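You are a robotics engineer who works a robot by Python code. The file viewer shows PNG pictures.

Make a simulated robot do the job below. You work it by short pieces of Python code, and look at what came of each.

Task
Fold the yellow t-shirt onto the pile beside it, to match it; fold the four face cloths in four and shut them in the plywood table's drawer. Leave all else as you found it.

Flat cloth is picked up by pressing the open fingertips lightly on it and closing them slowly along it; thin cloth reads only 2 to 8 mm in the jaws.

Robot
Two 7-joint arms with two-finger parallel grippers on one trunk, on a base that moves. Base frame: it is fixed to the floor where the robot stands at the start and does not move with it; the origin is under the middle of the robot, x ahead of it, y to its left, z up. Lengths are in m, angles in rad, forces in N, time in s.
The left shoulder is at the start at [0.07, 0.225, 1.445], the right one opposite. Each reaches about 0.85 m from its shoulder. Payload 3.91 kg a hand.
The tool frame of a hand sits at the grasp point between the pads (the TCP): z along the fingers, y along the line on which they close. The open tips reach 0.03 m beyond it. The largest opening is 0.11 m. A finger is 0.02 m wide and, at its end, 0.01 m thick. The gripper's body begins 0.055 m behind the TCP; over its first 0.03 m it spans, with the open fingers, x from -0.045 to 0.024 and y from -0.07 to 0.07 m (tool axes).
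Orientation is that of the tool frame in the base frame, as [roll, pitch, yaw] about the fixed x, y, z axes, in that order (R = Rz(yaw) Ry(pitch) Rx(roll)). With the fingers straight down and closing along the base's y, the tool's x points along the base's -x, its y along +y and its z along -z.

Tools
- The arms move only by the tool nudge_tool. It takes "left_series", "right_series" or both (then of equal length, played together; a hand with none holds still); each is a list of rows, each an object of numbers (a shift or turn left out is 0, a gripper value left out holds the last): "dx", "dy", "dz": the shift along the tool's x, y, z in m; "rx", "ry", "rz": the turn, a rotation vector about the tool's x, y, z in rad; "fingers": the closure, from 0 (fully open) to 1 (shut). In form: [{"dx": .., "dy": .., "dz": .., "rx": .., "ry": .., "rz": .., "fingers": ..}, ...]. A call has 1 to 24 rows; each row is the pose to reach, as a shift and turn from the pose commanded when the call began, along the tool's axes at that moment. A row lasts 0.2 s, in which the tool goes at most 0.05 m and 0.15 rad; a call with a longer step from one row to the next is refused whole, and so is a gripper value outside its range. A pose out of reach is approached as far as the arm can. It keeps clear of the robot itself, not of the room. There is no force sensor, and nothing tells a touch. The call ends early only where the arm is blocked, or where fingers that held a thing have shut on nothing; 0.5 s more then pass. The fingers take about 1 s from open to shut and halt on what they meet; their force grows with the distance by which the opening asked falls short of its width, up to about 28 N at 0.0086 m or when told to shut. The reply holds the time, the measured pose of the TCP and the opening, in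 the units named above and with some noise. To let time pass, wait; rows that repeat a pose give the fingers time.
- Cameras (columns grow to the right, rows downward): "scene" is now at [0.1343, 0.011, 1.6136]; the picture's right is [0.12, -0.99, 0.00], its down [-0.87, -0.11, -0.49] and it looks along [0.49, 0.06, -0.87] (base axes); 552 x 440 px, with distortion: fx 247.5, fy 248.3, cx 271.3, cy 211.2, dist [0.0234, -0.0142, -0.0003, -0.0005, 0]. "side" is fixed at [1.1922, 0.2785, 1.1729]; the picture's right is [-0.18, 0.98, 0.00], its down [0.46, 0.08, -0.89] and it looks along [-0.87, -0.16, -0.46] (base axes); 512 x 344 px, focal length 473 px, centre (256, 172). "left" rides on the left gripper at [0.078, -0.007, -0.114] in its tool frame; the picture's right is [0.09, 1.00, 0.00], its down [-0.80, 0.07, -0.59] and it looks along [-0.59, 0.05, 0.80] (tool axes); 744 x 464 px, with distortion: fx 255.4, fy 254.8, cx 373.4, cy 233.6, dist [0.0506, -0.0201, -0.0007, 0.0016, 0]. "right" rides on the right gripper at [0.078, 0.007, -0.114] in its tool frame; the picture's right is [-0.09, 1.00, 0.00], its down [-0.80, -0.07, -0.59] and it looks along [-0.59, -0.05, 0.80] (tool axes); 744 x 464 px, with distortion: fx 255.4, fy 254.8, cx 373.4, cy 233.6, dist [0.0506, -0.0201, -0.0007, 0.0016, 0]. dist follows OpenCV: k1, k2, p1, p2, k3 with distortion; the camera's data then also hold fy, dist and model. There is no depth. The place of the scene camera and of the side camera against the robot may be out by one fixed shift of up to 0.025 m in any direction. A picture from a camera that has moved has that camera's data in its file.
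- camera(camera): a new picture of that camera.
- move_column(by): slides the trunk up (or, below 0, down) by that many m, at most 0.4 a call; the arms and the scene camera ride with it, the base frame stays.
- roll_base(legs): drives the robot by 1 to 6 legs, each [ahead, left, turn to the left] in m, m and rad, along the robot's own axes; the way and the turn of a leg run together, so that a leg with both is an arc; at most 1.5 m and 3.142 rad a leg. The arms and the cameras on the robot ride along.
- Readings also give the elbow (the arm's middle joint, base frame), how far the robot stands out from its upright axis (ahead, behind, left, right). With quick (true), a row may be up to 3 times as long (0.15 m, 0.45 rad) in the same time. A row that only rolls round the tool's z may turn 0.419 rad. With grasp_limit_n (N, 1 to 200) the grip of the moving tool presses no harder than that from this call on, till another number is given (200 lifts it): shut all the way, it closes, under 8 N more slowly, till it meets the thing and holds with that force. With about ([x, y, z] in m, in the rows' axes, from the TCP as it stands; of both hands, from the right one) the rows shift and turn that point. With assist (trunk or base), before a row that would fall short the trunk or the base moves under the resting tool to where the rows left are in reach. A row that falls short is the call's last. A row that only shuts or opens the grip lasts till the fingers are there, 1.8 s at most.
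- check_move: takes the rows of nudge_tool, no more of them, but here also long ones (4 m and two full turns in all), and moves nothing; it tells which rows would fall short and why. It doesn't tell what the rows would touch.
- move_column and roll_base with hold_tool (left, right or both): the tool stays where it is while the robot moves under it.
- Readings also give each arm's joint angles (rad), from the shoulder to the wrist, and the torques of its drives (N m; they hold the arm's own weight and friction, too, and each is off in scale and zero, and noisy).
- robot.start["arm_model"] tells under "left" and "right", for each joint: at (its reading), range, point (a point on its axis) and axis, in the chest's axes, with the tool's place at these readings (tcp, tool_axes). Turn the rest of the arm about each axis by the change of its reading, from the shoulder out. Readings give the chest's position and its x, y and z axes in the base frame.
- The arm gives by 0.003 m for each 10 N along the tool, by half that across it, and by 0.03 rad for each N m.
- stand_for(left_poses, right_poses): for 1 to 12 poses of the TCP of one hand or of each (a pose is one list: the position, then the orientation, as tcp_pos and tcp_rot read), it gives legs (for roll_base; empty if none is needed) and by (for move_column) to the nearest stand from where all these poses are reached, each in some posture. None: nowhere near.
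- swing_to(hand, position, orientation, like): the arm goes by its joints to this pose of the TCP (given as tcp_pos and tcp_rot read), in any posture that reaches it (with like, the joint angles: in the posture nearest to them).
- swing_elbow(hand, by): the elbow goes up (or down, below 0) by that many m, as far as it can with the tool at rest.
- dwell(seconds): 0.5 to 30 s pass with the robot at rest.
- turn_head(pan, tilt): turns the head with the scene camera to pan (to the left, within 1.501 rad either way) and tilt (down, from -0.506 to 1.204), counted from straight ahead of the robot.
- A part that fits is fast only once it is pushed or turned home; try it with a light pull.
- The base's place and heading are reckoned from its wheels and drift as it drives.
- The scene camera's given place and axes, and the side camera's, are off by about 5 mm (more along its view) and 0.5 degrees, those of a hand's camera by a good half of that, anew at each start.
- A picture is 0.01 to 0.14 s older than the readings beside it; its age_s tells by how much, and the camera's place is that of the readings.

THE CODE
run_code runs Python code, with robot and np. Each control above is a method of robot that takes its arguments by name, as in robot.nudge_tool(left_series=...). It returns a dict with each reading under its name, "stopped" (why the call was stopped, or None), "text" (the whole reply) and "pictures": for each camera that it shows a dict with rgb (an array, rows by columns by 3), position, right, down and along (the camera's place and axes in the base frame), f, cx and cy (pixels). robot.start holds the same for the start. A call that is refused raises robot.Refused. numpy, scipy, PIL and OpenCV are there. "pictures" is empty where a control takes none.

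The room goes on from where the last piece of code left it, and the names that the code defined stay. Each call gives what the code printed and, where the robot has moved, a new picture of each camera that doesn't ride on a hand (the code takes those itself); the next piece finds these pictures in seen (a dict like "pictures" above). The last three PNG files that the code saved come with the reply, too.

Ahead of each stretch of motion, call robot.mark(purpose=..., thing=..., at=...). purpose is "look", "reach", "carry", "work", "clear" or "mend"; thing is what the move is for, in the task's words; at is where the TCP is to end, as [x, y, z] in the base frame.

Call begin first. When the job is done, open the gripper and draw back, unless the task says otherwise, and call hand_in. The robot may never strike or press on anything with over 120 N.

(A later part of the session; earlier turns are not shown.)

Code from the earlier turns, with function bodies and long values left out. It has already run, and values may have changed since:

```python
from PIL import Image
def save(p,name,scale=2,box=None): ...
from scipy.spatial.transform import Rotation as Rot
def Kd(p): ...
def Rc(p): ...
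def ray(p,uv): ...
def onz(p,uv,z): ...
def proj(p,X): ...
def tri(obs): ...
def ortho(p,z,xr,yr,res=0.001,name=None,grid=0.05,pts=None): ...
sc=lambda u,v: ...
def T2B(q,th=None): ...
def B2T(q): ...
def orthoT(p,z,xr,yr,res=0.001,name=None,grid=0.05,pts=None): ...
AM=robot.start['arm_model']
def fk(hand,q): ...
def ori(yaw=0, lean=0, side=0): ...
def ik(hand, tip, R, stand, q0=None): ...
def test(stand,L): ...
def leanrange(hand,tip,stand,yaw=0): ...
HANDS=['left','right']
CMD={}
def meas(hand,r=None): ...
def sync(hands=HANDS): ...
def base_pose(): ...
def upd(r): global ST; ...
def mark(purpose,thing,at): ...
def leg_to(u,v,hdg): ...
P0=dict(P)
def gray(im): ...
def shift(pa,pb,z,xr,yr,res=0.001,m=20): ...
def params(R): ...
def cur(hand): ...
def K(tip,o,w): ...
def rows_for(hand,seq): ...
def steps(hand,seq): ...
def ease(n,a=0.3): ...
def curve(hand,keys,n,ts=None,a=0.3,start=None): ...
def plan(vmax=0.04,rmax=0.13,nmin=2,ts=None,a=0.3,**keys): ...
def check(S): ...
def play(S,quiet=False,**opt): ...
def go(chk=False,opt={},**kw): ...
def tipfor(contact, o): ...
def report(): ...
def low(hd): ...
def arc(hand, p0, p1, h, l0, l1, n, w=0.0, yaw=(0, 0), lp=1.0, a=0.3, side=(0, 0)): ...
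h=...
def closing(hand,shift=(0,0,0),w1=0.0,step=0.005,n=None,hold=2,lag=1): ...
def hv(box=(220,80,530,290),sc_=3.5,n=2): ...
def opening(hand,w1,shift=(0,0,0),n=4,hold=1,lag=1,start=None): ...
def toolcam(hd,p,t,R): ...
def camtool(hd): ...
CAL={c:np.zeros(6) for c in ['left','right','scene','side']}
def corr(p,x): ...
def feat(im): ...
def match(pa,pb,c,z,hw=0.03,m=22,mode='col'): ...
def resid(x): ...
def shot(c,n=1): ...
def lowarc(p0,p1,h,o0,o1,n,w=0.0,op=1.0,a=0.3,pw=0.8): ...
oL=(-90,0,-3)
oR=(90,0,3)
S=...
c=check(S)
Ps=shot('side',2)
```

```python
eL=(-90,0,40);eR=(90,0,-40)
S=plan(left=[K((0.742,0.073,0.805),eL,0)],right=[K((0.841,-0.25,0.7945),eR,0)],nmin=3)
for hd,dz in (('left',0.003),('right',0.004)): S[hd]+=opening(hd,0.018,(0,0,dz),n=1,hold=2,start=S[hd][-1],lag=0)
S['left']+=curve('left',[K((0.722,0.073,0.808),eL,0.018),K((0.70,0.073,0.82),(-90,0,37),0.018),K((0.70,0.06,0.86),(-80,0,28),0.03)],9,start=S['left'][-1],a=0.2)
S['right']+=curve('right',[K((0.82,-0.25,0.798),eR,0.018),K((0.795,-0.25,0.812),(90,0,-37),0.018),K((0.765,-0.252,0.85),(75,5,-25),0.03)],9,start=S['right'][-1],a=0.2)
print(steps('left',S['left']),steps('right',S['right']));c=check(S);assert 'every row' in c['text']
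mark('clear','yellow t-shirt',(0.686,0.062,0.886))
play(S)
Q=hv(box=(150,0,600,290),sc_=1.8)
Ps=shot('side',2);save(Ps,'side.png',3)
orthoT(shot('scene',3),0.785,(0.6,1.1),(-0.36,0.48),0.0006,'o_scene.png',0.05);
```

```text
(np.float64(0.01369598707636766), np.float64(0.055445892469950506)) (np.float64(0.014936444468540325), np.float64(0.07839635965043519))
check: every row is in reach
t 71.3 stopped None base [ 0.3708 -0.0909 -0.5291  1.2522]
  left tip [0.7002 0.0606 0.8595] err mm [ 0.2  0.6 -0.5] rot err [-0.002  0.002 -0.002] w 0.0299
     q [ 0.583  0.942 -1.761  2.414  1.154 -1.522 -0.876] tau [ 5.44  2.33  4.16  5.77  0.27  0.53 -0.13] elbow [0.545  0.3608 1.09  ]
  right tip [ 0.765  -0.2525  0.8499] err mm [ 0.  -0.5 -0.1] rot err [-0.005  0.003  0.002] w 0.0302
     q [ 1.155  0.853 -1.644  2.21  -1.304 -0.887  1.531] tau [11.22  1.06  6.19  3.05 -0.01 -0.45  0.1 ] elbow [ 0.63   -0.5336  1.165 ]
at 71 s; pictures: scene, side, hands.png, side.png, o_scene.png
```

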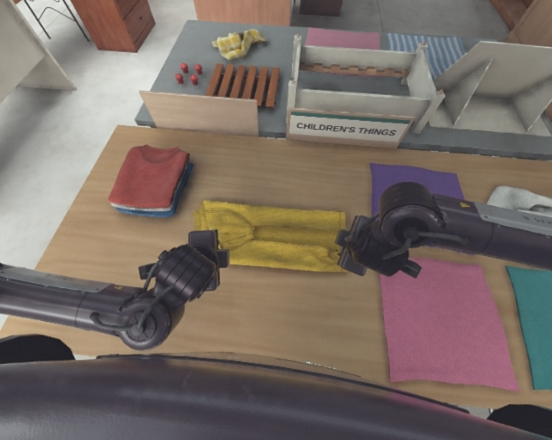

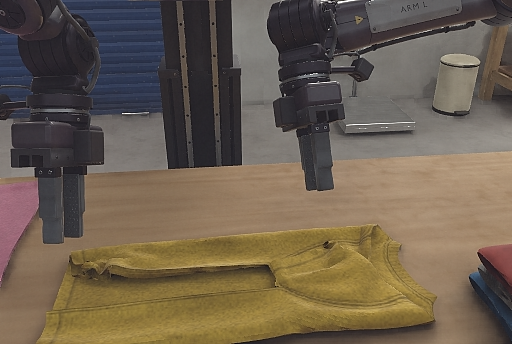

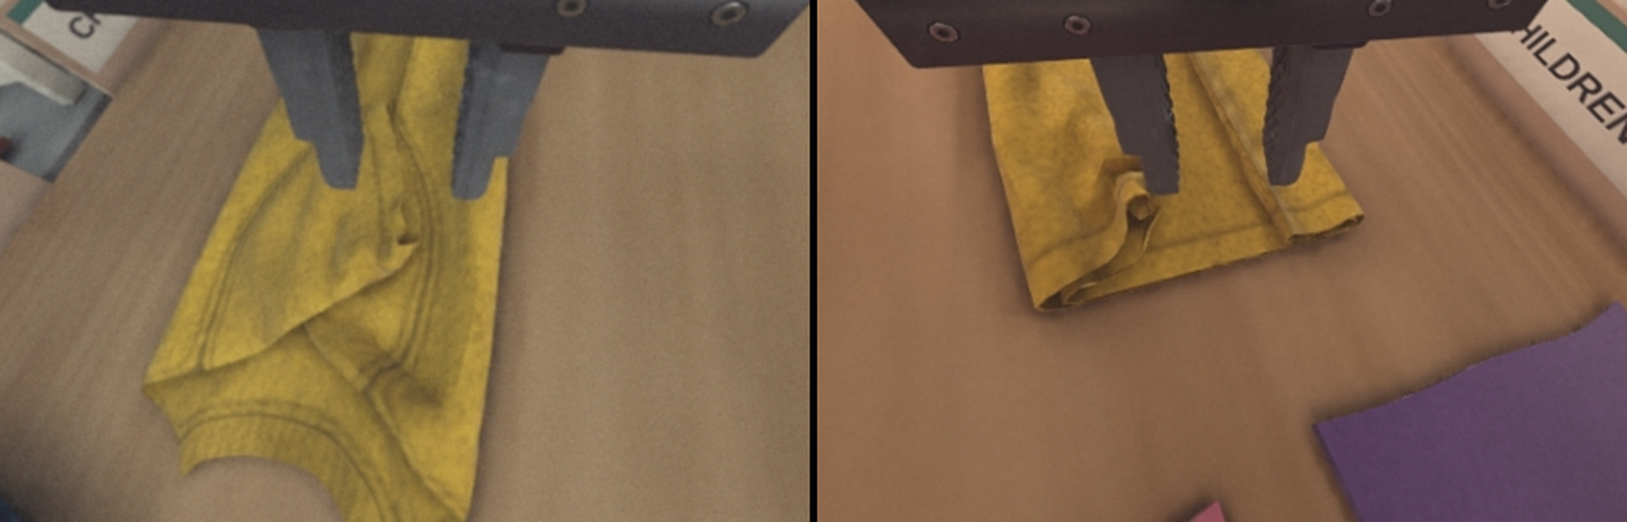

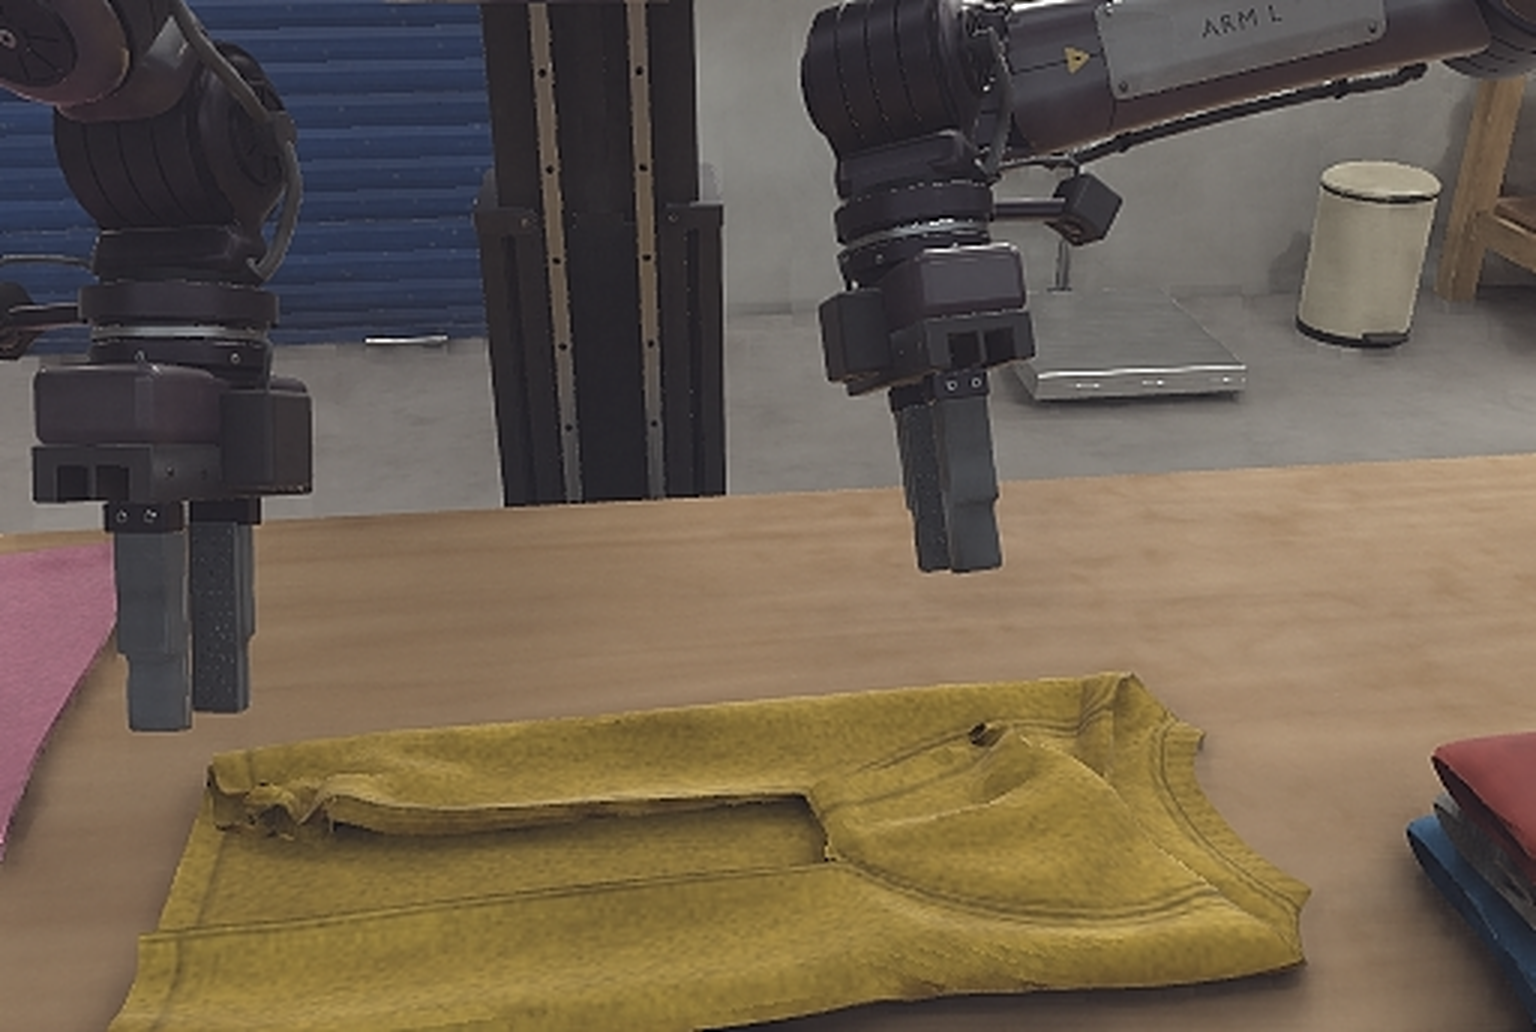

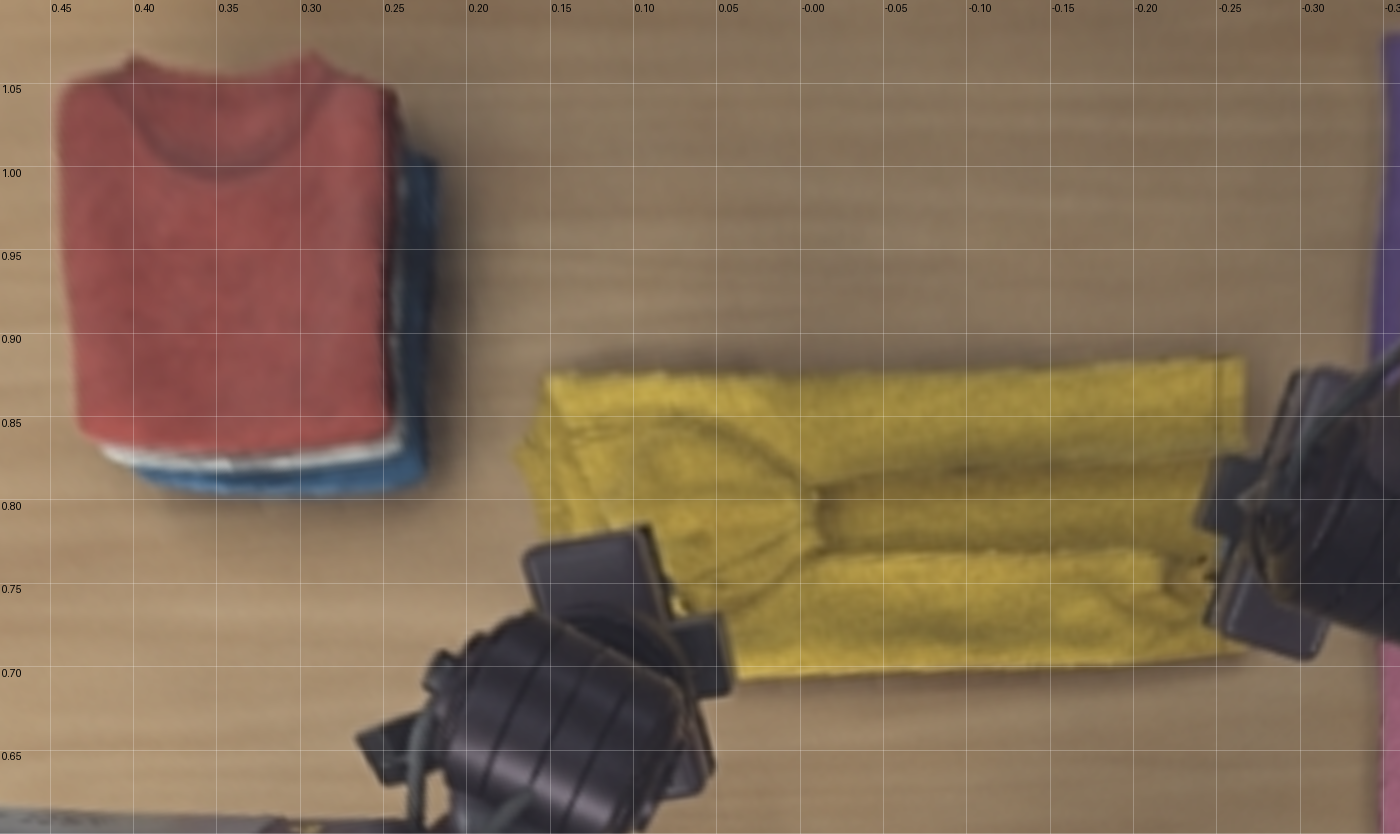

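```python
oL=(0,0,3);oR=(0,22,3)
gl=np.array((0.866,-0.258,0.7805));gr=tipfor((0.720,-0.258,0.7805),oR)
A=plan(left=[K((0.80,-0.08,0.86),(-40,5,10),0.032),K(gl+[0,0,0.03],oL,0.032)],right=[K((0.738,-0.256,0.84),(35,16,-8),0.032),K(gr+[0,0,0.03],oR,0.032)])
print(len(A['left']));check(A)
for dv,sl,sr in [(0.128,-15,0),(0.0,-10,0),(-0.06,-10,0)]:
    F=dict(left=lowarc(gl,(0.852,dv,0.80),0.1,oL,(0,0,sl),12),right=lowarc(gr,(0.716,dv,0.80),0.1,oR,(0,22,sr),12))
    check({hd:A[hd][1::2]+[A[hd][-1]]+F[hd] for hd in HANDS})
```

```text
15
check: left hand would fall short: row 3, 4, 5, 6, 7, 8, 9, 10, 11, 12, 13, 14, 15 (row 3: the arm would meet the robot's body; short by 0.007 m and 0.035 rad; no clear posture reaches the last pose from here; it does with the base 0.0 m ahead and -0.1 to the left; it does with the tool turned by [-0.244, -0.07, 0.0] rad about the base axes; with assist the robot looks for a place from which the rows are in reach)
check: left hand would fall short: row 2, 3, 4, 5, 6, 7, 8, 9, 10, 11, 12, 13, 14, 15, 16, 17, 18, 19, 20 (row 2: the arm would meet the robot's body; short by 0.033 m and 0.14 rad; another posture of the arm reaches the last pose; with assist the robot looks for a place from which the rows are in reach)
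right hand would fall short: row 14, 15, 16, 17, 18, 19, 20 (row 14: the arm would meet the other arm; short by 0.013 m and 0.0 rad; no clear posture reaches the last pose from here; it does with the base 0.071 m ahead and 0.071 to the left and the trunk moved by 0.15; with assist the robot looks for a place from which the rows are in reach)
check: left hand would fall short: row 2, 3, 4, 5, 6, 7, 8, 9, 10, 11, 12, 13, 14, 15, 16, 17, 18 (row 2: the arm would meet the robot's body; short by 0.033 m and 0.14 rad; another posture of the arm reaches the last pose; with assist the robot looks for a place from which the rows are in reach)
right hand would fall short: row 17, 18 (row 17: the arm would meet the other arm; short by 0.025 m and 0.0 rad; the last pose is in reach with the trunk moved by 0.15 m; with assist the robot looks for a place from which the rows are in reach)
check: left hand would fall short: row 2, 3, 4, 5, 6, 7, 8, 9, 10, 11, 12, 13, 14, 15, 16, 17, 18, 19, 20 (row 2: the arm would meet the robot's body; short by 0.033 m and 0.14 rad; another posture of the arm reaches the last pose; with assist the robot looks for a place from which the rows are in reach)
right hand would fall short: row 20 (row 20: the arm would meet the other arm; short by 0.01 m and 0.0 rad; another posture of the arm reaches the last pose; with assist the robot looks for a place from which the rows are in reach)
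at 71 s; pictures: scene, side
```

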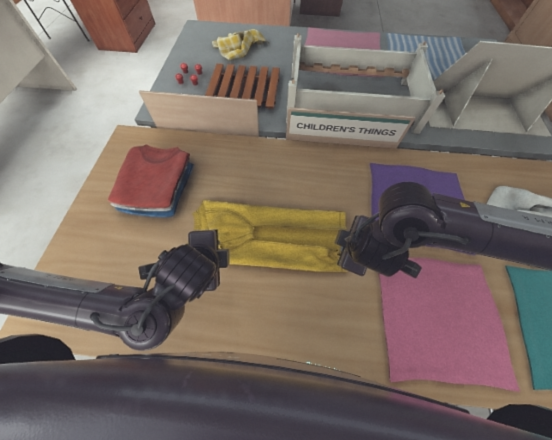

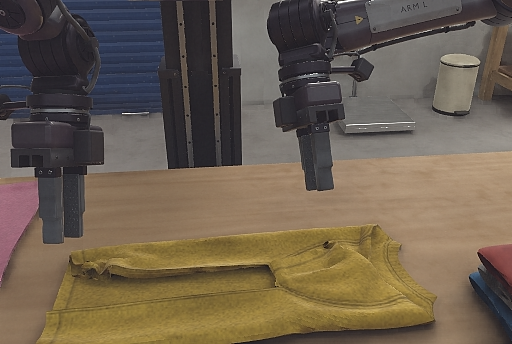

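```python
oL=(-180,0,-3);oR=(0,25,3)
gl=np.array((0.866,-0.258,0.7805));gr=tipfor((0.720,-0.258,0.7805),oR)
A=plan(left=[K((0.82,-0.06,0.855),(-125,-5,10),0.032),K(gl+[0,0,0.03],oL,0.032)],right=[K((0.738,-0.256,0.84),(35,20,-8),0.032),K(gr+[0,0,0.03],oR,0.032)])
print(len(A['left']));check(A)
for dv,sl,sr,lr in [(0.128,15,0,25),(0.128,15,10,35),(0.0,10,0,30),(-0.06,10,0,30)]:
    F=dict(left=lowarc(gl,(0.852,dv,0.80),0.09,oL,(-180,0,sl),12),right=lowarc(gr,(0.716,dv,0.80),0.09,oR,(0,lr,sr),12))
    check({hd:A[hd][1::2]+[A[hd][-1]]+F[hd] for hd in HANDS})
```

```text
18
check: left hand would fall short: row 13, 14, 15, 16, 17, 18 (row 13: the arm would meet the robot's body; short by 0.026 m and 0.122 rad; no clear posture reaches the last pose from here; it does with the base 0.0 m ahead and -0.1 to the left; it does with the tool turned by [-0.122, -0.227, -0.017] rad about the base axes; with assist the robot looks for a place from which the rows are in reach)
check: left hand would fall short: row 7, 8, 9, 10, 11, 12, 13, 14, 15 (row 7: the arm would meet the robot's body; short by 0.05 m and 0.209 rad; another posture of the arm reaches the last pose; with assist the robot looks for a place from which the rows are in reach)
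right hand would fall short: row 14, 16, 17, 18, 19, 20, 21, 22 (row 14: the arm would meet the other arm; short by 0.006 m and 0.0 rad; no clear posture reaches the last pose from here; it does with the base 0.071 m ahead and 0.071 to the left and the trunk moved by 0.15; with assist the robot looks for a place from which the rows are in reach)
check: left hand would fall short: row 7, 8, 9, 10, 11, 12, 13, 14, 18, 19, 20, 21, 22 (row 7: the arm would meet the robot's body; short by 0.05 m and 0.209 rad; another posture of the arm reaches the last pose; with assist the robot looks for a place from which the rows are in reach)
right hand would fall short: row 17, 18, 19, 20, 21, 22 (row 17: the arm would meet the other arm; short by 0.025 m and 0.017 rad; no clear posture reaches the last pose from here; it does with the base -0.1 m ahead and 0.0 to the left and the trunk moved by -0.15; with assist the robot looks for a place from which the rows are in reach)
check: left hand would fall short: row 7, 8, 9, 10, 11, 12, 13, 14, 15, 20, 21, 22 (row 7: the arm would meet the robot's body; short by 0.05 m and 0.209 rad; another posture of the arm reaches the last pose; with assist the robot looks for a place from which the rows are in reach)
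right hand would fall short: row 15, 18, 19, 20, 21, 22 (row 15: the arm would meet the other arm; short by 0.005 m and 0.0 rad; the last pose is in reach with the trunk moved by 0.15 m; with assist the robot looks for a place from which the rows are in reach)
check: left hand would fall short: row 7, 8, 9, 10, 11, 12, 13, 14, 15, 16, 17, 18, 19, 20, 21, 22 (row 7: the arm would meet the robot's body; short by 0.05 m and 0.209 rad; another posture of the arm reaches the last pose; with assist the robot looks for a place from which the rows are in reach)
at 71 s; pictures: scene, side
```

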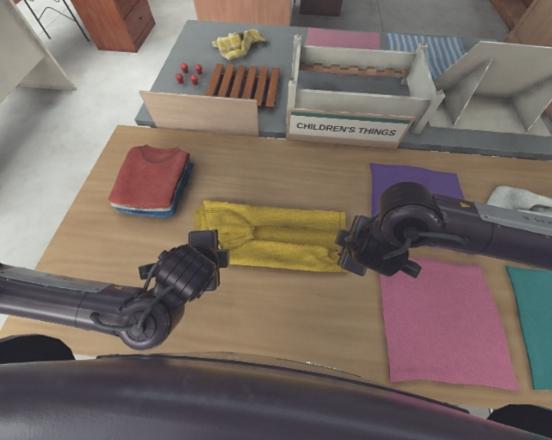

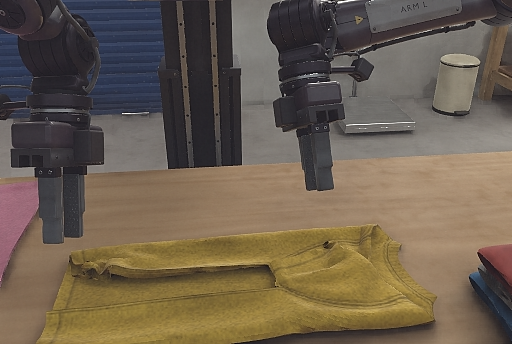

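```python
def shifted(seq,d): return [np.r_[k[:3]+d,k[3:]] for k in seq]
def trial(stand,oL,oR,eL,eR,roll):
    b=base_pose();d=np.array([b[0]-stand[0],b[1]-stand[1],b[3]-stand[2]])
    gl=np.array((0.866,-0.258,0.7805));gr=tipfor((0.720,-0.258,0.7805),oR)
    A=plan(vmax=0.06,rmax=0.25,left=[K(gl+d+[0,0,0.04],oL,0.032),K(gl+d,oL,0.032)],right=[K(gr+d+[0,0,0.04],oR,0.032),K(gr+d,oR,0.032)])
    d2=d-[0,roll,0]
    L=A['left']+shifted([K(gl+[0,0.02,0.02],oL,0),K(gl+[-0.002,0.06,0.055],oL,0)],d)+shifted([K((0.853,0.10,0.83),eL,0),K((0.852,0.128,0.795),eL,0),K((0.852,0.145,0.783),oL,0)],d2)
    R=A['right']+shifted([K(gr+[0,0.02,0.02],oR,0),K(gr+[-0.002,0.06,0.055],oR,0)],d)+shifted([K((0.717,0.10,0.83),eR,0),K((0.716,0.128,0.795),eR,0),K((0.716,0.145,0.787),oR,0)],d2)
    print(stand,oL,oR,len(L));check(dict(left=L,right=R))
for st in [(0.33,-0.2,1.31),(0.37,-0.2,1.31),(0.37,-0.2,1.25)]:
    for oL in [(-180,0,-3),(0,0,3)]:
        trial(st,oL,(0,22,3),oL,(0,22,3),0.29)
```

```text
(0.33, -0.2, 1.31) (-180, 0, -3) (0, 22, 3) 19
check: left hand would fall short: row 8, 9, 10, 11, 12, 13, 14, 15, 16 (row 8: the arm would meet the robot's body; short by 0.02 m and 0.105 rad; another posture of the arm reaches the last pose; with assist the robot looks for a place from which the rows are in reach)
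(0.33, -0.2, 1.31) (0, 0, 3) (0, 22, 3) 16
check: left hand would fall short: row 2, 3, 4, 5, 6, 7, 8, 9, 10, 11, 12, 13, 14, 15, 16 (row 2: the arm would meet the robot's body; short by 0.047 m and 0.227 rad; another posture of the arm reaches the last pose; with assist the robot looks for a place from which the rows are in reach)
right hand would fall short: row 16 (row 16: the arm would meet the other arm; short by 0.016 m and 0.0 rad; another posture of the arm reaches the last pose; with assist the robot looks for a place from which the rows are in reach)
(0.37, -0.2, 1.31) (-180, 0, -3) (0, 22, 3) 19
check: left hand would fall short: row 9, 10, 11, 12, 13, 14, 15, 16 (row 9: the arm would meet the robot's body; short by 0.022 m and 0.122 rad; another posture of the arm reaches the last pose; with assist the robot looks for a place from which the rows are in reach)
(0.37, -0.2, 1.31) (0, 0, 3) (0, 22, 3) 16
check: left hand would fall short: row 1, 2, 3, 4, 5, 6, 7, 8, 9, 10, 11, 12, 13, 14, 15, 16 (row 1: the arm would meet the robot's body; short by 0.004 m and 0.017 rad; another posture of the arm reaches the last pose; with assist the robot looks for a place from which the rows are in reach)
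right hand would fall short: row 16 (row 16: the arm would meet the other arm; short by 0.007 m and 0.0 rad; another posture of the arm reaches the last pose; with assist the robot looks for a place from which the rows are in reach)
(0.37, -0.2, 1.25) (-180, 0, -3) (0, 22, 3) 19
check: left hand would fall short: row 10, 11, 12, 13, 14, 15 (row 10: the arm would meet the robot's body; short by 0.013 m and 0.07 rad; another posture of the arm reaches the last pose; with assist the robot looks for a place from which the rows are in reach)
(0.37, -0.2, 1.25) (0, 0, 3) (0, 22, 3) 16
check: left hand would fall short: row 1, 2, 3, 4, 5, 6, 7, 8, 9, 10, 11, 12, 13, 14, 15, 16 (row 1: the arm would meet the robot's body; short by 0.004 m and 0.017 rad; another posture of the arm reaches the last pose; with assist the robot looks for a place from which the rows are in reach)
right hand would fall short: row 16 (row 16: the arm would meet the other arm; short by 0.015 m and 0.0 rad; another posture of the arm reaches the last pose; with assist the robot looks for a place from which the rows are in reach)
at 71 s; pictures: scene, side
```

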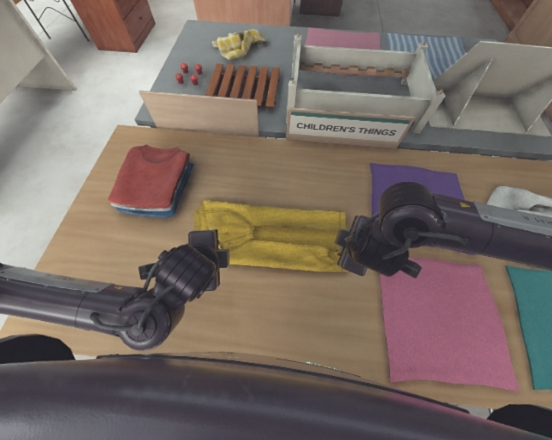

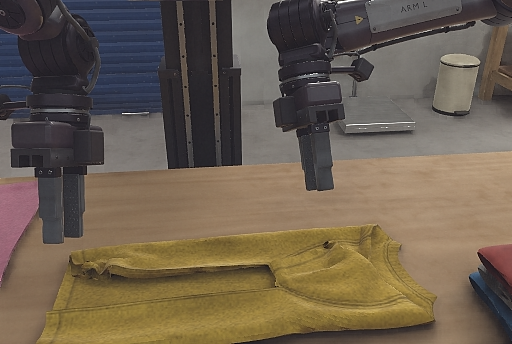

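```python
def segd(a,b,c,d):
    s=np.linspace(0,1,15);A=a+np.outer(s,b-a);B=c+np.outer(s,d-c)
    return np.linalg.norm(A[:,None]-B[None],axis=2).min()
def family(hand,tip,R,stand,n=40,seed=0):
    rng=np.random.default_rng(seed);lo,hi=np.array(AM[hand]['range']).T;out=[]
    for i in range(n):
        q0=lo+(hi-lo)*rng.random(7)
        e,a,q,W=ik(hand,tip,R,stand,q0)
        if e<0.001 and a<0.005:
            tcp=np.array(tip)-0.03*R[:,2];cam=tcp+R@[0.08,0,-0.12]
            out.append((q,W,segd(cam,cam,W[3],W[4])))
    out.sort(key=lambda x:x[1][3][2]);return out
def showfam(F):
    last=None
    for q,W,dc in F:
        if last is None or np.abs(q-last).max()>0.25:
            print('  ',np.round(q,2),'elbow',np.round(W[3],2),'cam-forearm %.3f'%dc);last=q
st=(0.35,-0.2,0,1.28)
for o in [(-180,0,-3),(0,0,3)]:
    print(o);showfam(family('left',(0.866,-0.258,0.78),ori(*o),st))
print('right');showfam(family('right',(0.728,-0.258,0.785),ori(0,22,3),st))
```

```text
(-180, 0, -3)
   [ 0.51 -0.26 -0.52  0.95 -0.25 -1.55 -2.32] elbow [ 0.57 -0.06  1.04] cam-forearm 0.162
   [ 0.5  -0.33 -0.58  0.91  0.47 -1.53 -2.95] elbow [ 0.56 -0.08  1.04] cam-forearm 0.173
   [ 0.55 -0.25 -0.5   0.9  -0.51 -1.53 -2.09] elbow [ 0.58 -0.06  1.05] cam-forearm 0.155
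   [ 0.97 -0.24 -1.    0.48 -1.26 -0.89 -1.16] elbow [ 0.66 -0.06  1.13] cam-forearm 0.142
   [ 1.33 -0.32 -2.19  0.64 -1.1   0.25 -0.48] elbow [ 0.68 -0.09  1.2 ] cam-forearm 0.174
(0, 0, 3)
   [ 0.49 -0.27 -0.54  0.96 -0.03 -1.55  0.62] elbow [ 0.57 -0.07  1.04] cam-forearm 0.085
   [ 0.5  -0.35 -0.58  0.89  0.58 -1.52  0.09] elbow [ 0.57 -0.09  1.05] cam-forearm 0.074
   [ 0.6  -0.24 -0.49  0.84 -0.71 -1.49  1.25] elbow [ 0.59 -0.06  1.05] cam-forearm 0.117
   [ 0.85 -0.23 -0.74  0.58 -1.17 -1.17  1.79] elbow [ 0.64 -0.06  1.1 ] cam-forearm 0.150
   [ 1.19 -0.29 -1.75  0.48 -1.26 -0.15  2.36] elbow [ 0.68 -0.08  1.17] cam-forearm 0.167
   [ 1.38 -0.34 -2.32  0.7  -1.01  0.35  2.78] elbow [ 0.69 -0.09  1.22] cam-forearm 0.150
right
   [-0.3   0.03 -0.67  1.91  0.93 -1.15 -0.33] elbow [ 0.34 -0.42  0.99] cam-forearm 0.105
   [-0.08  0.45 -0.84  1.97  0.15 -1.3   0.77] elbow [ 0.41 -0.54  1.  ] cam-forearm 0.107
   [ 0.01  0.51 -0.86  1.97 -0.2  -1.3   1.16] elbow [ 0.43 -0.56  1.01] cam-forearm 0.123
   [-0.44 -0.35 -0.45  1.91  0.97 -0.94 -0.79] elbow [ 0.31 -0.31  1.02] cam-forearm 0.128
   [ 0.12  0.56 -0.91  1.95 -0.5  -1.28  1.51] elbow [ 0.46 -0.57  1.02] cam-forearm 0.138
   [ 0.67  0.62 -1.4   1.91 -0.97 -1.09  2.35] elbow [ 0.58 -0.58  1.08] cam-forearm 0.170
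   [ 0.96  0.57 -1.71  1.91 -0.98 -0.97  2.62] elbow [ 0.63 -0.57  1.13] cam-forearm 0.176
   [ 1.34  0.39 -2.14  1.92 -0.87 -0.79  2.95] elbow [ 0.69 -0.53  1.21] cam-forearm 0.180
at 71 s; pictures: none, as the robot has not moved
```

```python
def asif(seq,stand):
    # targets as they would lie relative to the robot if it stood at stand=(u,v,heading,z)
    b=base_pose();da=b[2]-stand[2];Rz=Rot.from_euler('z',da,degrees=True).as_matrix();out=[]
    for k in seq:
        p=Rz@(k[:3]-[stand[0],stand[1],stand[3]])+[b[0],b[1],b[3]]
        out.append(np.r_[p,k[3]+da,k[4:]])
    return out
def trial(stand,oL,oR,eL,eR,roll):
    gl=np.array((0.866,-0.258,0.7805));gr=tipfor((0.720,-0.258,0.7805),oR)
    s2=(stand[0],stand[1]+roll,stand[2],stand[3])
    A=plan(vmax=0.06,rmax=0.2,left=asif([K(gl+[0,0,0.04],oL,0.032),K(gl,oL,0.032)],stand),right=asif([K(gr+[0,0,0.04],oR,0.032),K(gr,oR,0.032)],stand))
    L=A['left']+asif([K(gl+[0,0.03,0.03],oL,0),K(gl+[-0.002,0.08,0.07],oL,0)],stand)+asif([K((0.853,0.09,0.84),eL,0),K((0.852,0.128,0.795),eL,0),K((0.852,0.145,0.783),oL,0)],s2)
    R=A['right']+asif([K(gr+[0,0.03,0.03],oR,0),K(gr+[-0.002,0.08,0.07],oR,0)],stand)+asif([K((0.717,0.09,0.84),eR,0),K((0.716,0.128,0.795),eR,0),K((0.716,0.145,0.787),oR,0)],s2)
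    print(stand,oL,oR,len(L));check(dict(left=L,right=R))
for st in [(0.34,-0.09,-30,1.252),(0.34,-0.09,-30,1.31),(0.33,-0.04,-35,1.252),(0.33,-0.04,-35,1.31)]:
    trial(st,(-180,0,-3),(0,22,3),(-180,0,10),(0,22,0),0.25)
```

```text
(0.34, -0.09, -30, 1.252) (-180, 0, -3) (0, 22, 3) 18
check: every row is in reach
(0.34, -0.09, -30, 1.31) (-180, 0, -3) (0, 22, 3) 18
check: every row is in reach
(0.33, -0.04, -35, 1.252) (-180, 0, -3) (0, 22, 3) 17
check: every row is in reach
(0.33, -0.04, -35, 1.31) (-180, 0, -3) (0, 22, 3) 17
check: every row is in reach
at 71 s; pictures: scene, side
```

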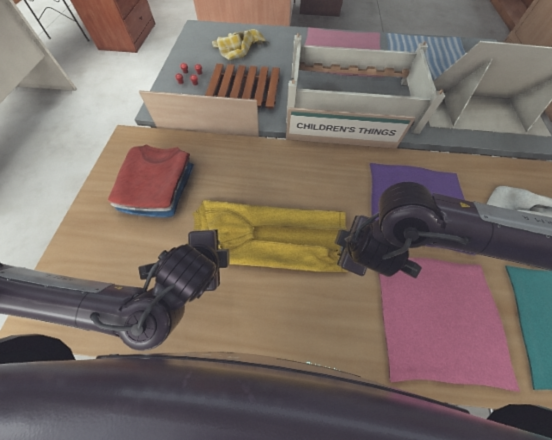

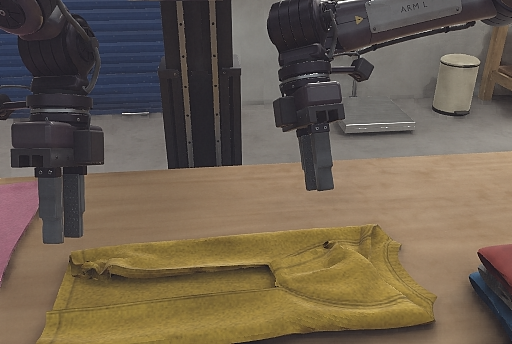

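```python
S0=corr(P0['scene'],CAL['scene'])
save(S0,'a.png',6,(90,240,350,375))
print('left leg foot',B2T(onz(S0,(177.5,297.5),0.0)),'right leg foot',B2T(onz(S0,(406.5,259),0.0)))
for z in (0.15,0.25,0.35): print(z,onz(S0,np.array([(224,353),(238,332),(262,323),(290,327),(308,343),(318,365)]),z)[:,:2].round(3).tolist())
R1=corr(P0['right'],CAL['right'])
print('right leg foot by hand cam',B2T(onz(R1,h(410,352),0.0)),'left',B2T(onz(R1,h(1146,22),0.0)))
```

```text
left leg foot [0.5076 0.4827 0.    ] right leg foot [ 0.5152 -1.0245  0.    ]
0.15 [[0.1, 0.233], [0.203, 0.181], [0.261, 0.061], [0.261, -0.09], [0.198, -0.189], [0.108, -0.244]]
0.25 [[0.103, 0.217], [0.199, 0.169], [0.253, 0.057], [0.253, -0.084], [0.195, -0.176], [0.111, -0.227]]
0.35 [[0.106, 0.202], [0.195, 0.156], [0.245, 0.053], [0.245, -0.077], [0.191, -0.163], [0.113, -0.21]]
Traceback (most recent call last):
  File "code44", line 7, in <module>
    print('right leg foot by hand cam',B2T(onz(R1,h(410,352),0.0)),'left',B2T(onz(R1,h(1146,22),0.0)))
                                                  ~^^^^^^^^^
TypeError: 'float' object is not callable
at 71 s; pictures: a.png
```

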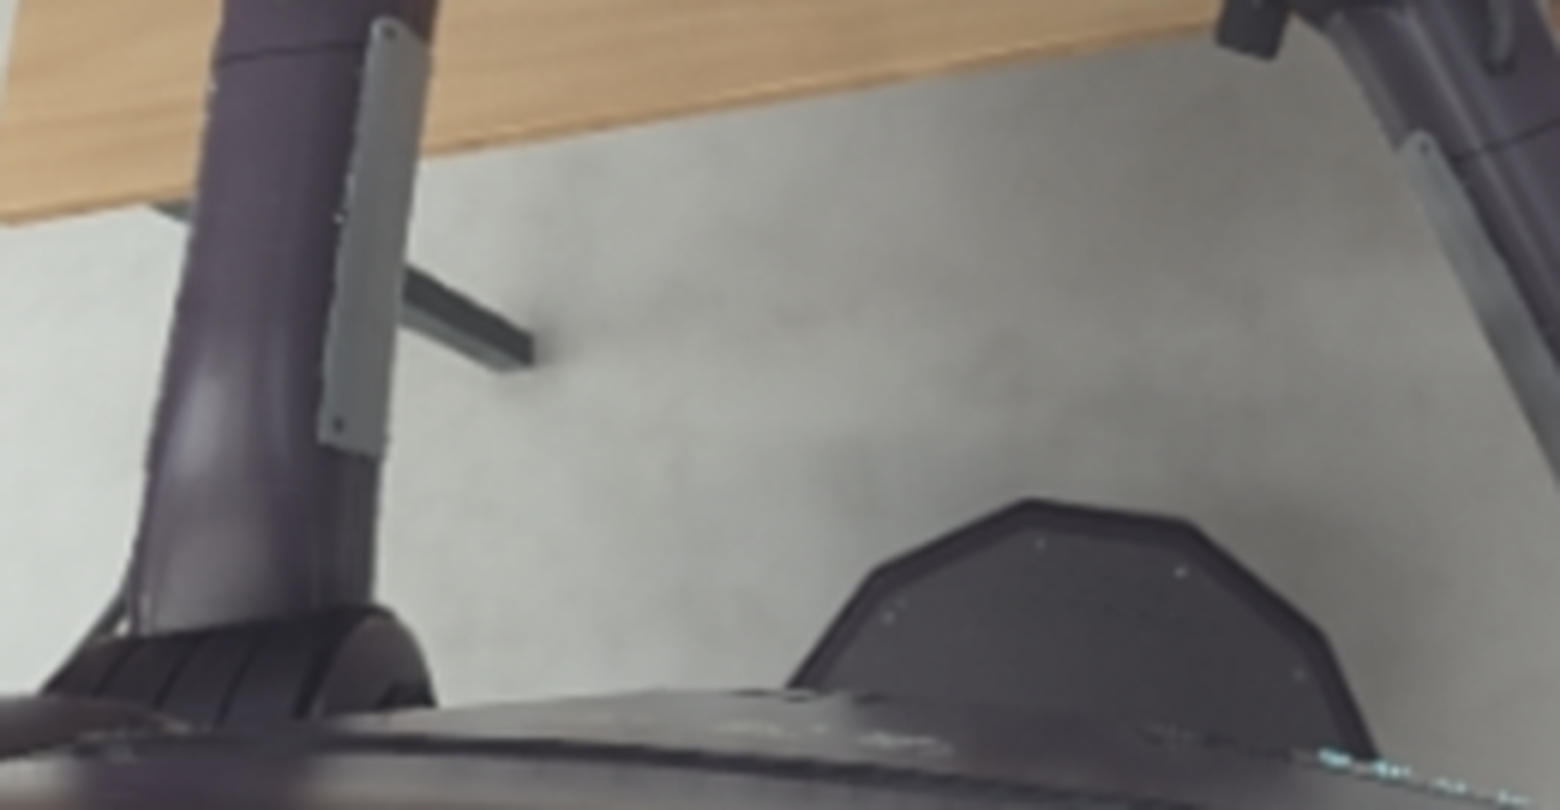

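```python
mark('reach','yellow t-shirt',(0.866,-0.258,0.84))
r=robot.roll_base(legs=[leg_to(0.335,-0.05,-32)]);upd(r);sync();report()
oL=(-180,0,-3);oR=(0,22,3)
gl=np.array((0.866,-0.258,0.7805));gr=tipfor((0.720,-0.258,0.7805),oR)
A=plan(left=[K(gl+[0,0,0.035],oL,0.032)],right=[K(gr+[0,0,0.035],oR,0.032)]);print(len(A['left']))
c=check(A);assert 'every row' in c['text']
play(A)
Q=hv(box=(150,0,600,290),sc_=1.8)
orthoT(Q['left'],0.785,(0.68,0.93),(-0.34,-0.12),0.0004,'a.png',0.02);orthoT(Q['right'],0.785,(0.66,0.91),(-0.34,-0.12),0.0004,'b.png',0.02);
```

```text
t 73.3 stopped None base [  0.3355  -0.0532 -32.5574   1.2522]
  left tip [ 0.6973 -0.098   0.8589] err mm [0. 0. 0.] rot err [0. 0. 0.] w 0.0299
     q [ 0.579  0.941 -1.756  2.412  1.154 -1.522 -0.881] tau [ 6.36  3.04  4.08  6.36  0.13  0.59 -0.06] elbow [0.724  0.2393 1.089 ]
  right tip [ 0.5863 -0.3975  0.8494] err mm [0. 0. 0.] rot err [0. 0. 0.] w 0.0302
     q [ 1.155  0.852 -1.644  2.206 -1.304 -0.885  1.529] tau [11.46  1.36  5.9   3.64  0.   -0.45  0.18] elbow [ 0.3219 -0.5638  1.165 ]
13
check: every row is in reach
t 76.5 stopped None base [  0.3354  -0.0532 -32.5574   1.2519]
  left tip [ 0.8643 -0.2577  0.8165] err mm [-1.7  0.3  1. ] rot err [0.003 0.    0.002] w 0.0299
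     q [ 0.475 -0.045 -0.396  1.285  0.469 -1.806 -2.662] tau [14.41 -3.33  1.44  7.62  0.01  0.2  -0.09] elbow [ 0.6316 -0.0003  0.994 ]
  right tip [ 0.7291 -0.2577  0.8202] err mm [-0.2  0.3  0.9] rot err [0.    0.004 0.001] w 0.0302
     q [ 1.134  0.396 -1.602  1.749 -1.051 -0.628  2.122] tau [14.4  -0.41  7.83  3.48  0.66 -0.04  0.1 ] elbow [ 0.4374 -0.5009  1.131 ]
at 77 s; pictures: scene, side, hands.png, a.png, b.png
```

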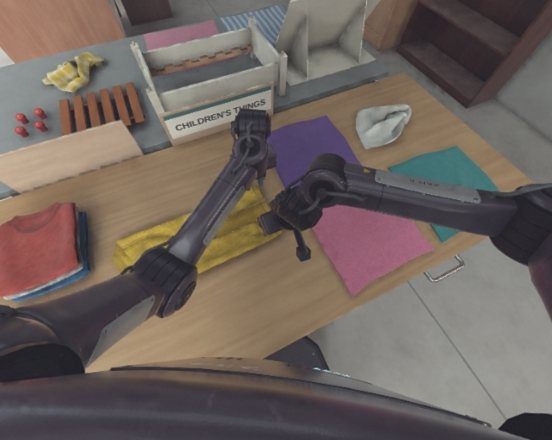

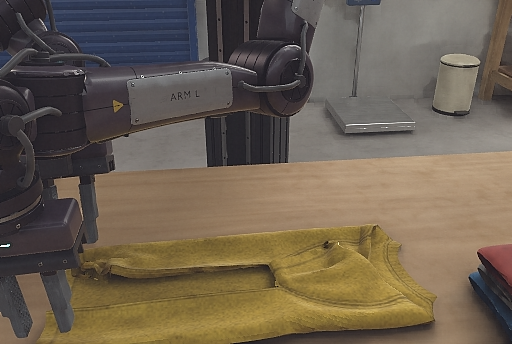

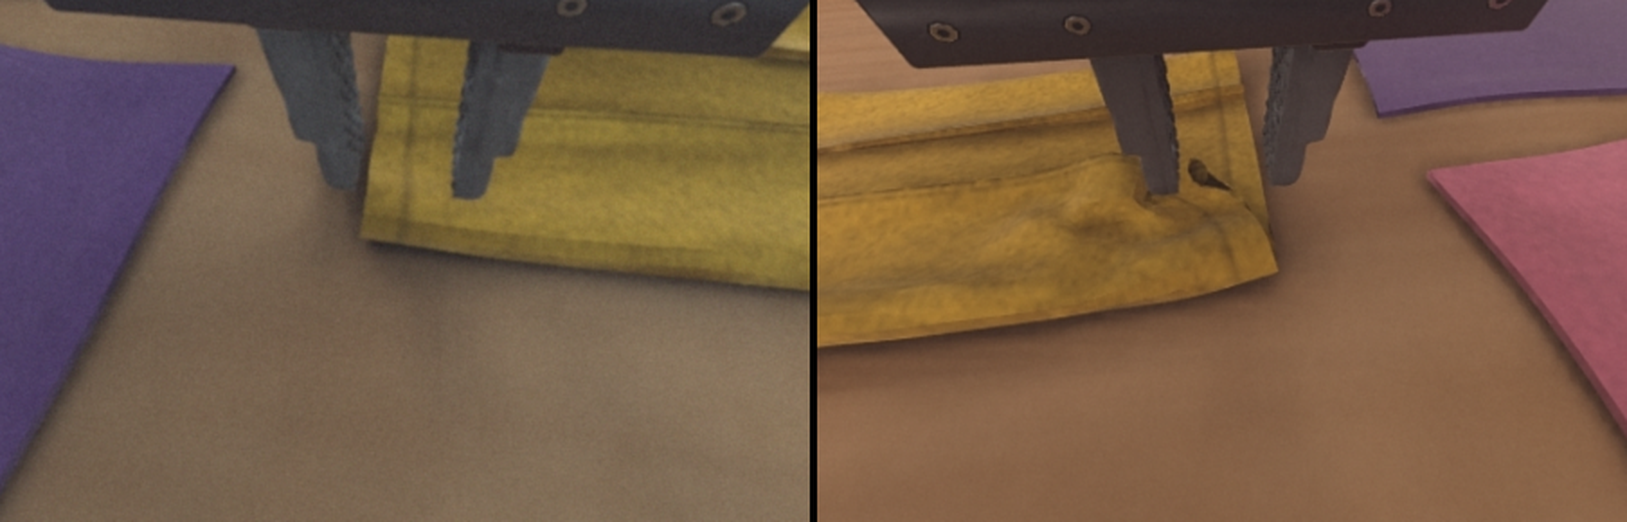

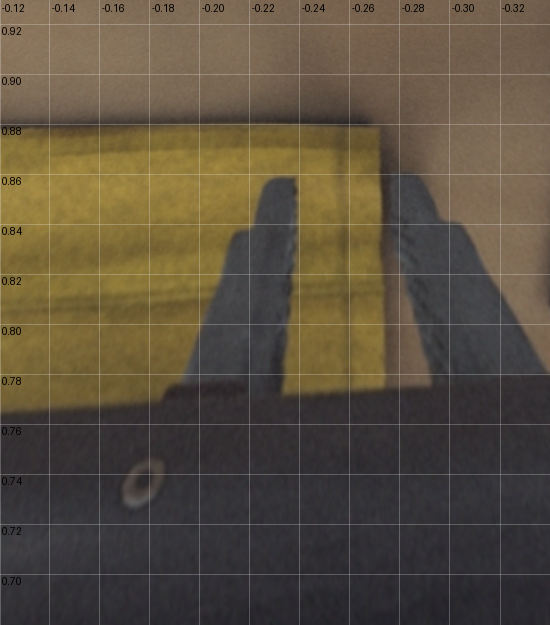

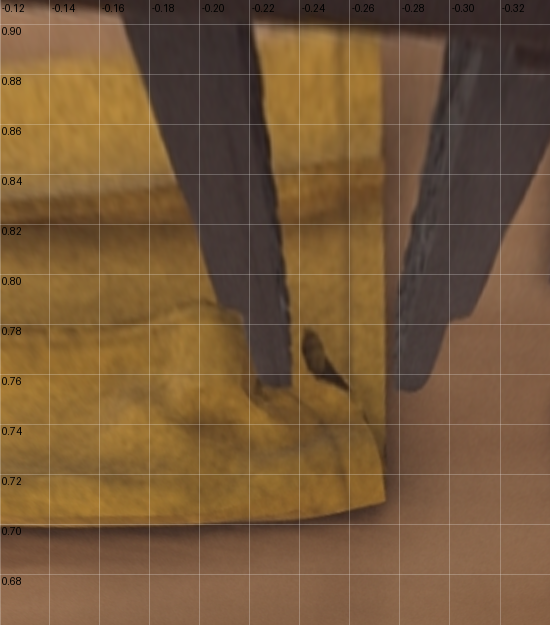

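```python
oL=(-180,0,-5);oR=(0,22,5)
gl=np.array((0.864,-0.2615,0.7802));gr=tipfor((0.7215,-0.263,0.7800),oR)
mark('reach','yellow t-shirt',(0.864,-0.26,0.81))
play(plan(left=[K(gl,oL,0.03)],right=[K(gr,oR,0.03)],nmin=5,a=0.45))
Q=hv(sc_=2.6);Image.open('hands.png').save('a.png')
mark('work','yellow t-shirt',(0.864,-0.248,0.81))
play(dict(left=closing('left',(0,0.012,0),n=5,lag=1.5,hold=2),right=closing('right',(0,0.012,0),n=5,lag=1.5,hold=2)))
Q=hv(sc_=2.6)
```

```text
t 78.0 stopped None base [  0.3354  -0.0532 -32.5574   1.252 ]
  left tip [ 0.8629 -0.2618  0.7826] err mm [-1.1 -0.3  2.4] rot err [ 0. -0. -0.] w 0.0302
     q [ 0.485 -0.077 -0.393  1.159  0.445 -1.719 -2.639] tau [13.91 -4.65  0.51  6.18 -0.12  0.22 -0.05] elbow [ 0.6288 -0.0099  0.997 ]
  right tip [ 0.7307 -0.2624  0.7863] err mm [-0.1  0.6  2.6] rot err [ 0.003 -0.009 -0.002] w 0.0304
     q [ 1.079  0.426 -1.641  1.686 -0.888 -0.602  1.974] tau [12.99  0.6   6.62  3.19  0.28 -0.1   0.03] elbow [ 0.4245 -0.5023  1.118 ]
t 81.0 stopped None base [  0.3355  -0.0532 -32.5574   1.2519]
  left tip [ 0.8623 -0.2517  0.7836] err mm [-1.7 -2.2  3.4] rot err [-0.002 -0.005 -0.007] w 0.0039
     q [ 0.456 -0.054 -0.391  1.211  0.44  -1.731 -2.646] tau [11.45 -2.11  1.45  5.86 -0.07  0.02 -0.11] elbow [0.6265 0.0001 0.991 ]
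  right tip [ 0.7309 -0.2519  0.787 ] err mm [ 0.1 -0.9  3.3] rot err [ 0.    -0.01   0.001] w 0.0036
     q [ 1.072  0.401 -1.637  1.684 -0.901 -0.621  1.99 ] tau [11.07 -1.78  5.65  3.64  0.18  0.28  0.21] elbow [ 0.429  -0.4974  1.115 ]
at 81 s; pictures: scene, side, a.png, hands.png
```

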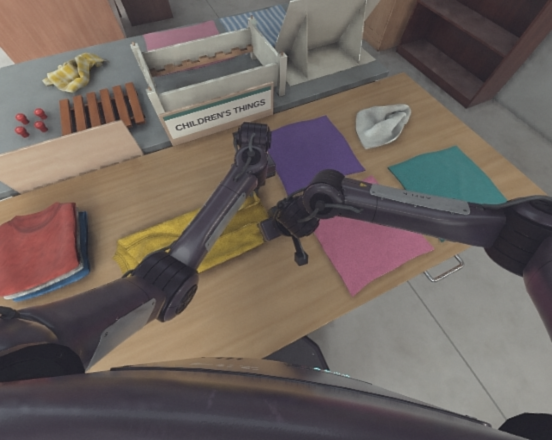

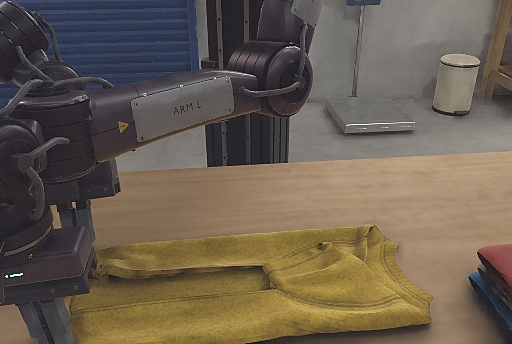

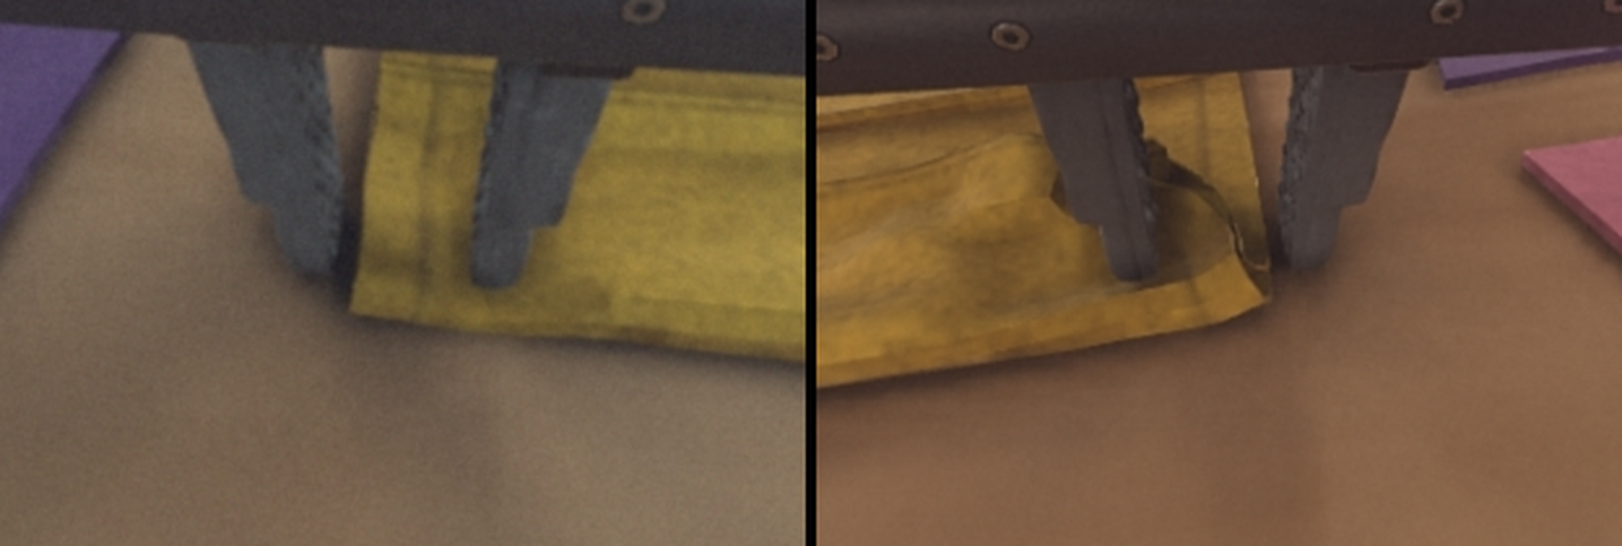

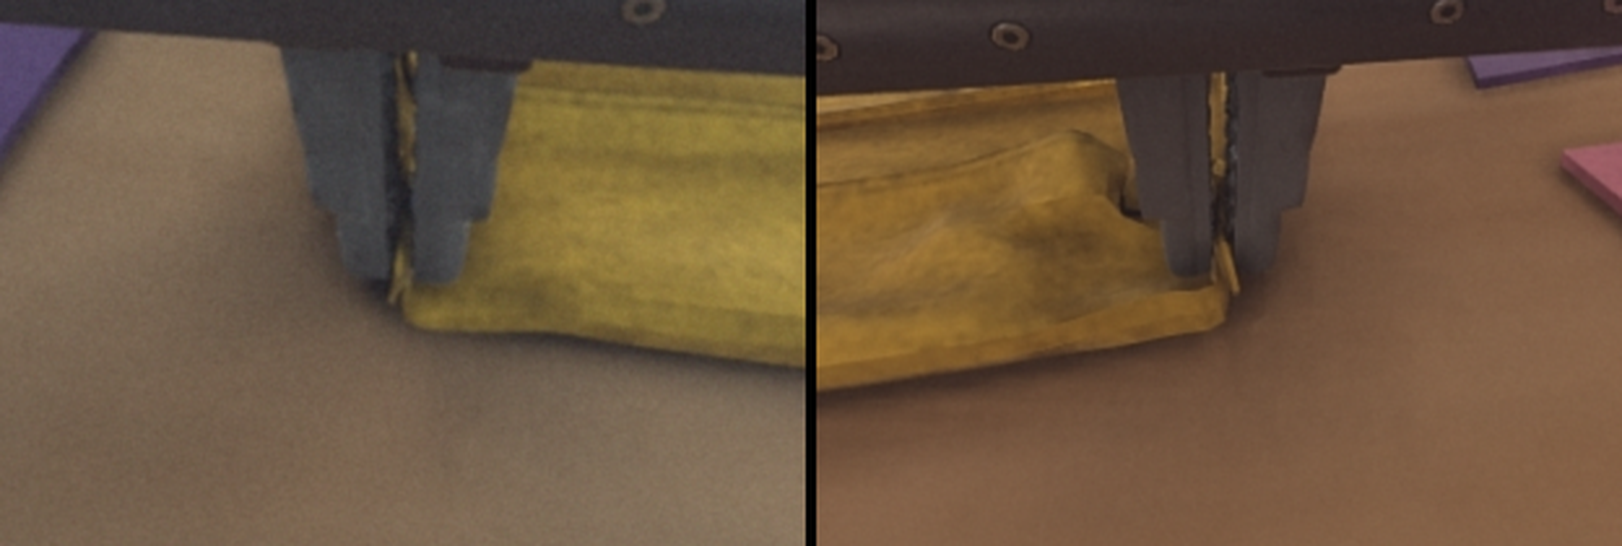

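```python
tl=CMD['left'][0];tr=CMD['right'][0]
S=plan(left=[K(tl+[-0.001,0.035,0.04],(-180,0,3),0),K(tl+[-0.003,0.10,0.08],(-180,0,12),0)],right=[K(tr+[-0.001,0.035,0.04],(0,22,2),0),K(tr+[-0.003,0.10,0.078],(0,22,-3),0)],nmin=9)
c=check(S);assert 'every row' in c['text']
mark('work','yellow t-shirt',(0.852,0.125,0.83))
play(S)
Q=hv(box=(150,0,600,290),sc_=1.8)
Ps=shot('side',2);save(Ps,'side.png',3)
```

```text
check: every row is in reach
t 83.4 stopped None base [  0.3355  -0.0532 -32.5574   1.2523]
  left tip [ 0.8601 -0.1483  0.8603] err mm [-0.9  1.2  0.1] rot err [ 0.004 -0.002  0.002] w 0.0036
     q [ 0.136 -0.133  0.091  1.841  0.131 -1.866 -2.779] tau [10.07 -1.64 -1.05  7.03 -0.23  0.31 -0.08] elbow [0.5442 0.0358 0.96  ]
  right tip [ 0.7273 -0.1507  0.862 ] err mm [-0.4  0.3  0.2] rot err [ 0.002 -0.003 -0.001] w 0.0036
     q [ 1.279 -0.026 -1.688  1.684 -1.358 -0.679  2.665] tau [13.42 -3.1   8.26  2.59  0.09 -0.32  0.2 ] elbow [ 0.5288 -0.41    1.164 ]
at 84 s; pictures: scene, side, hands.png, side.png
```

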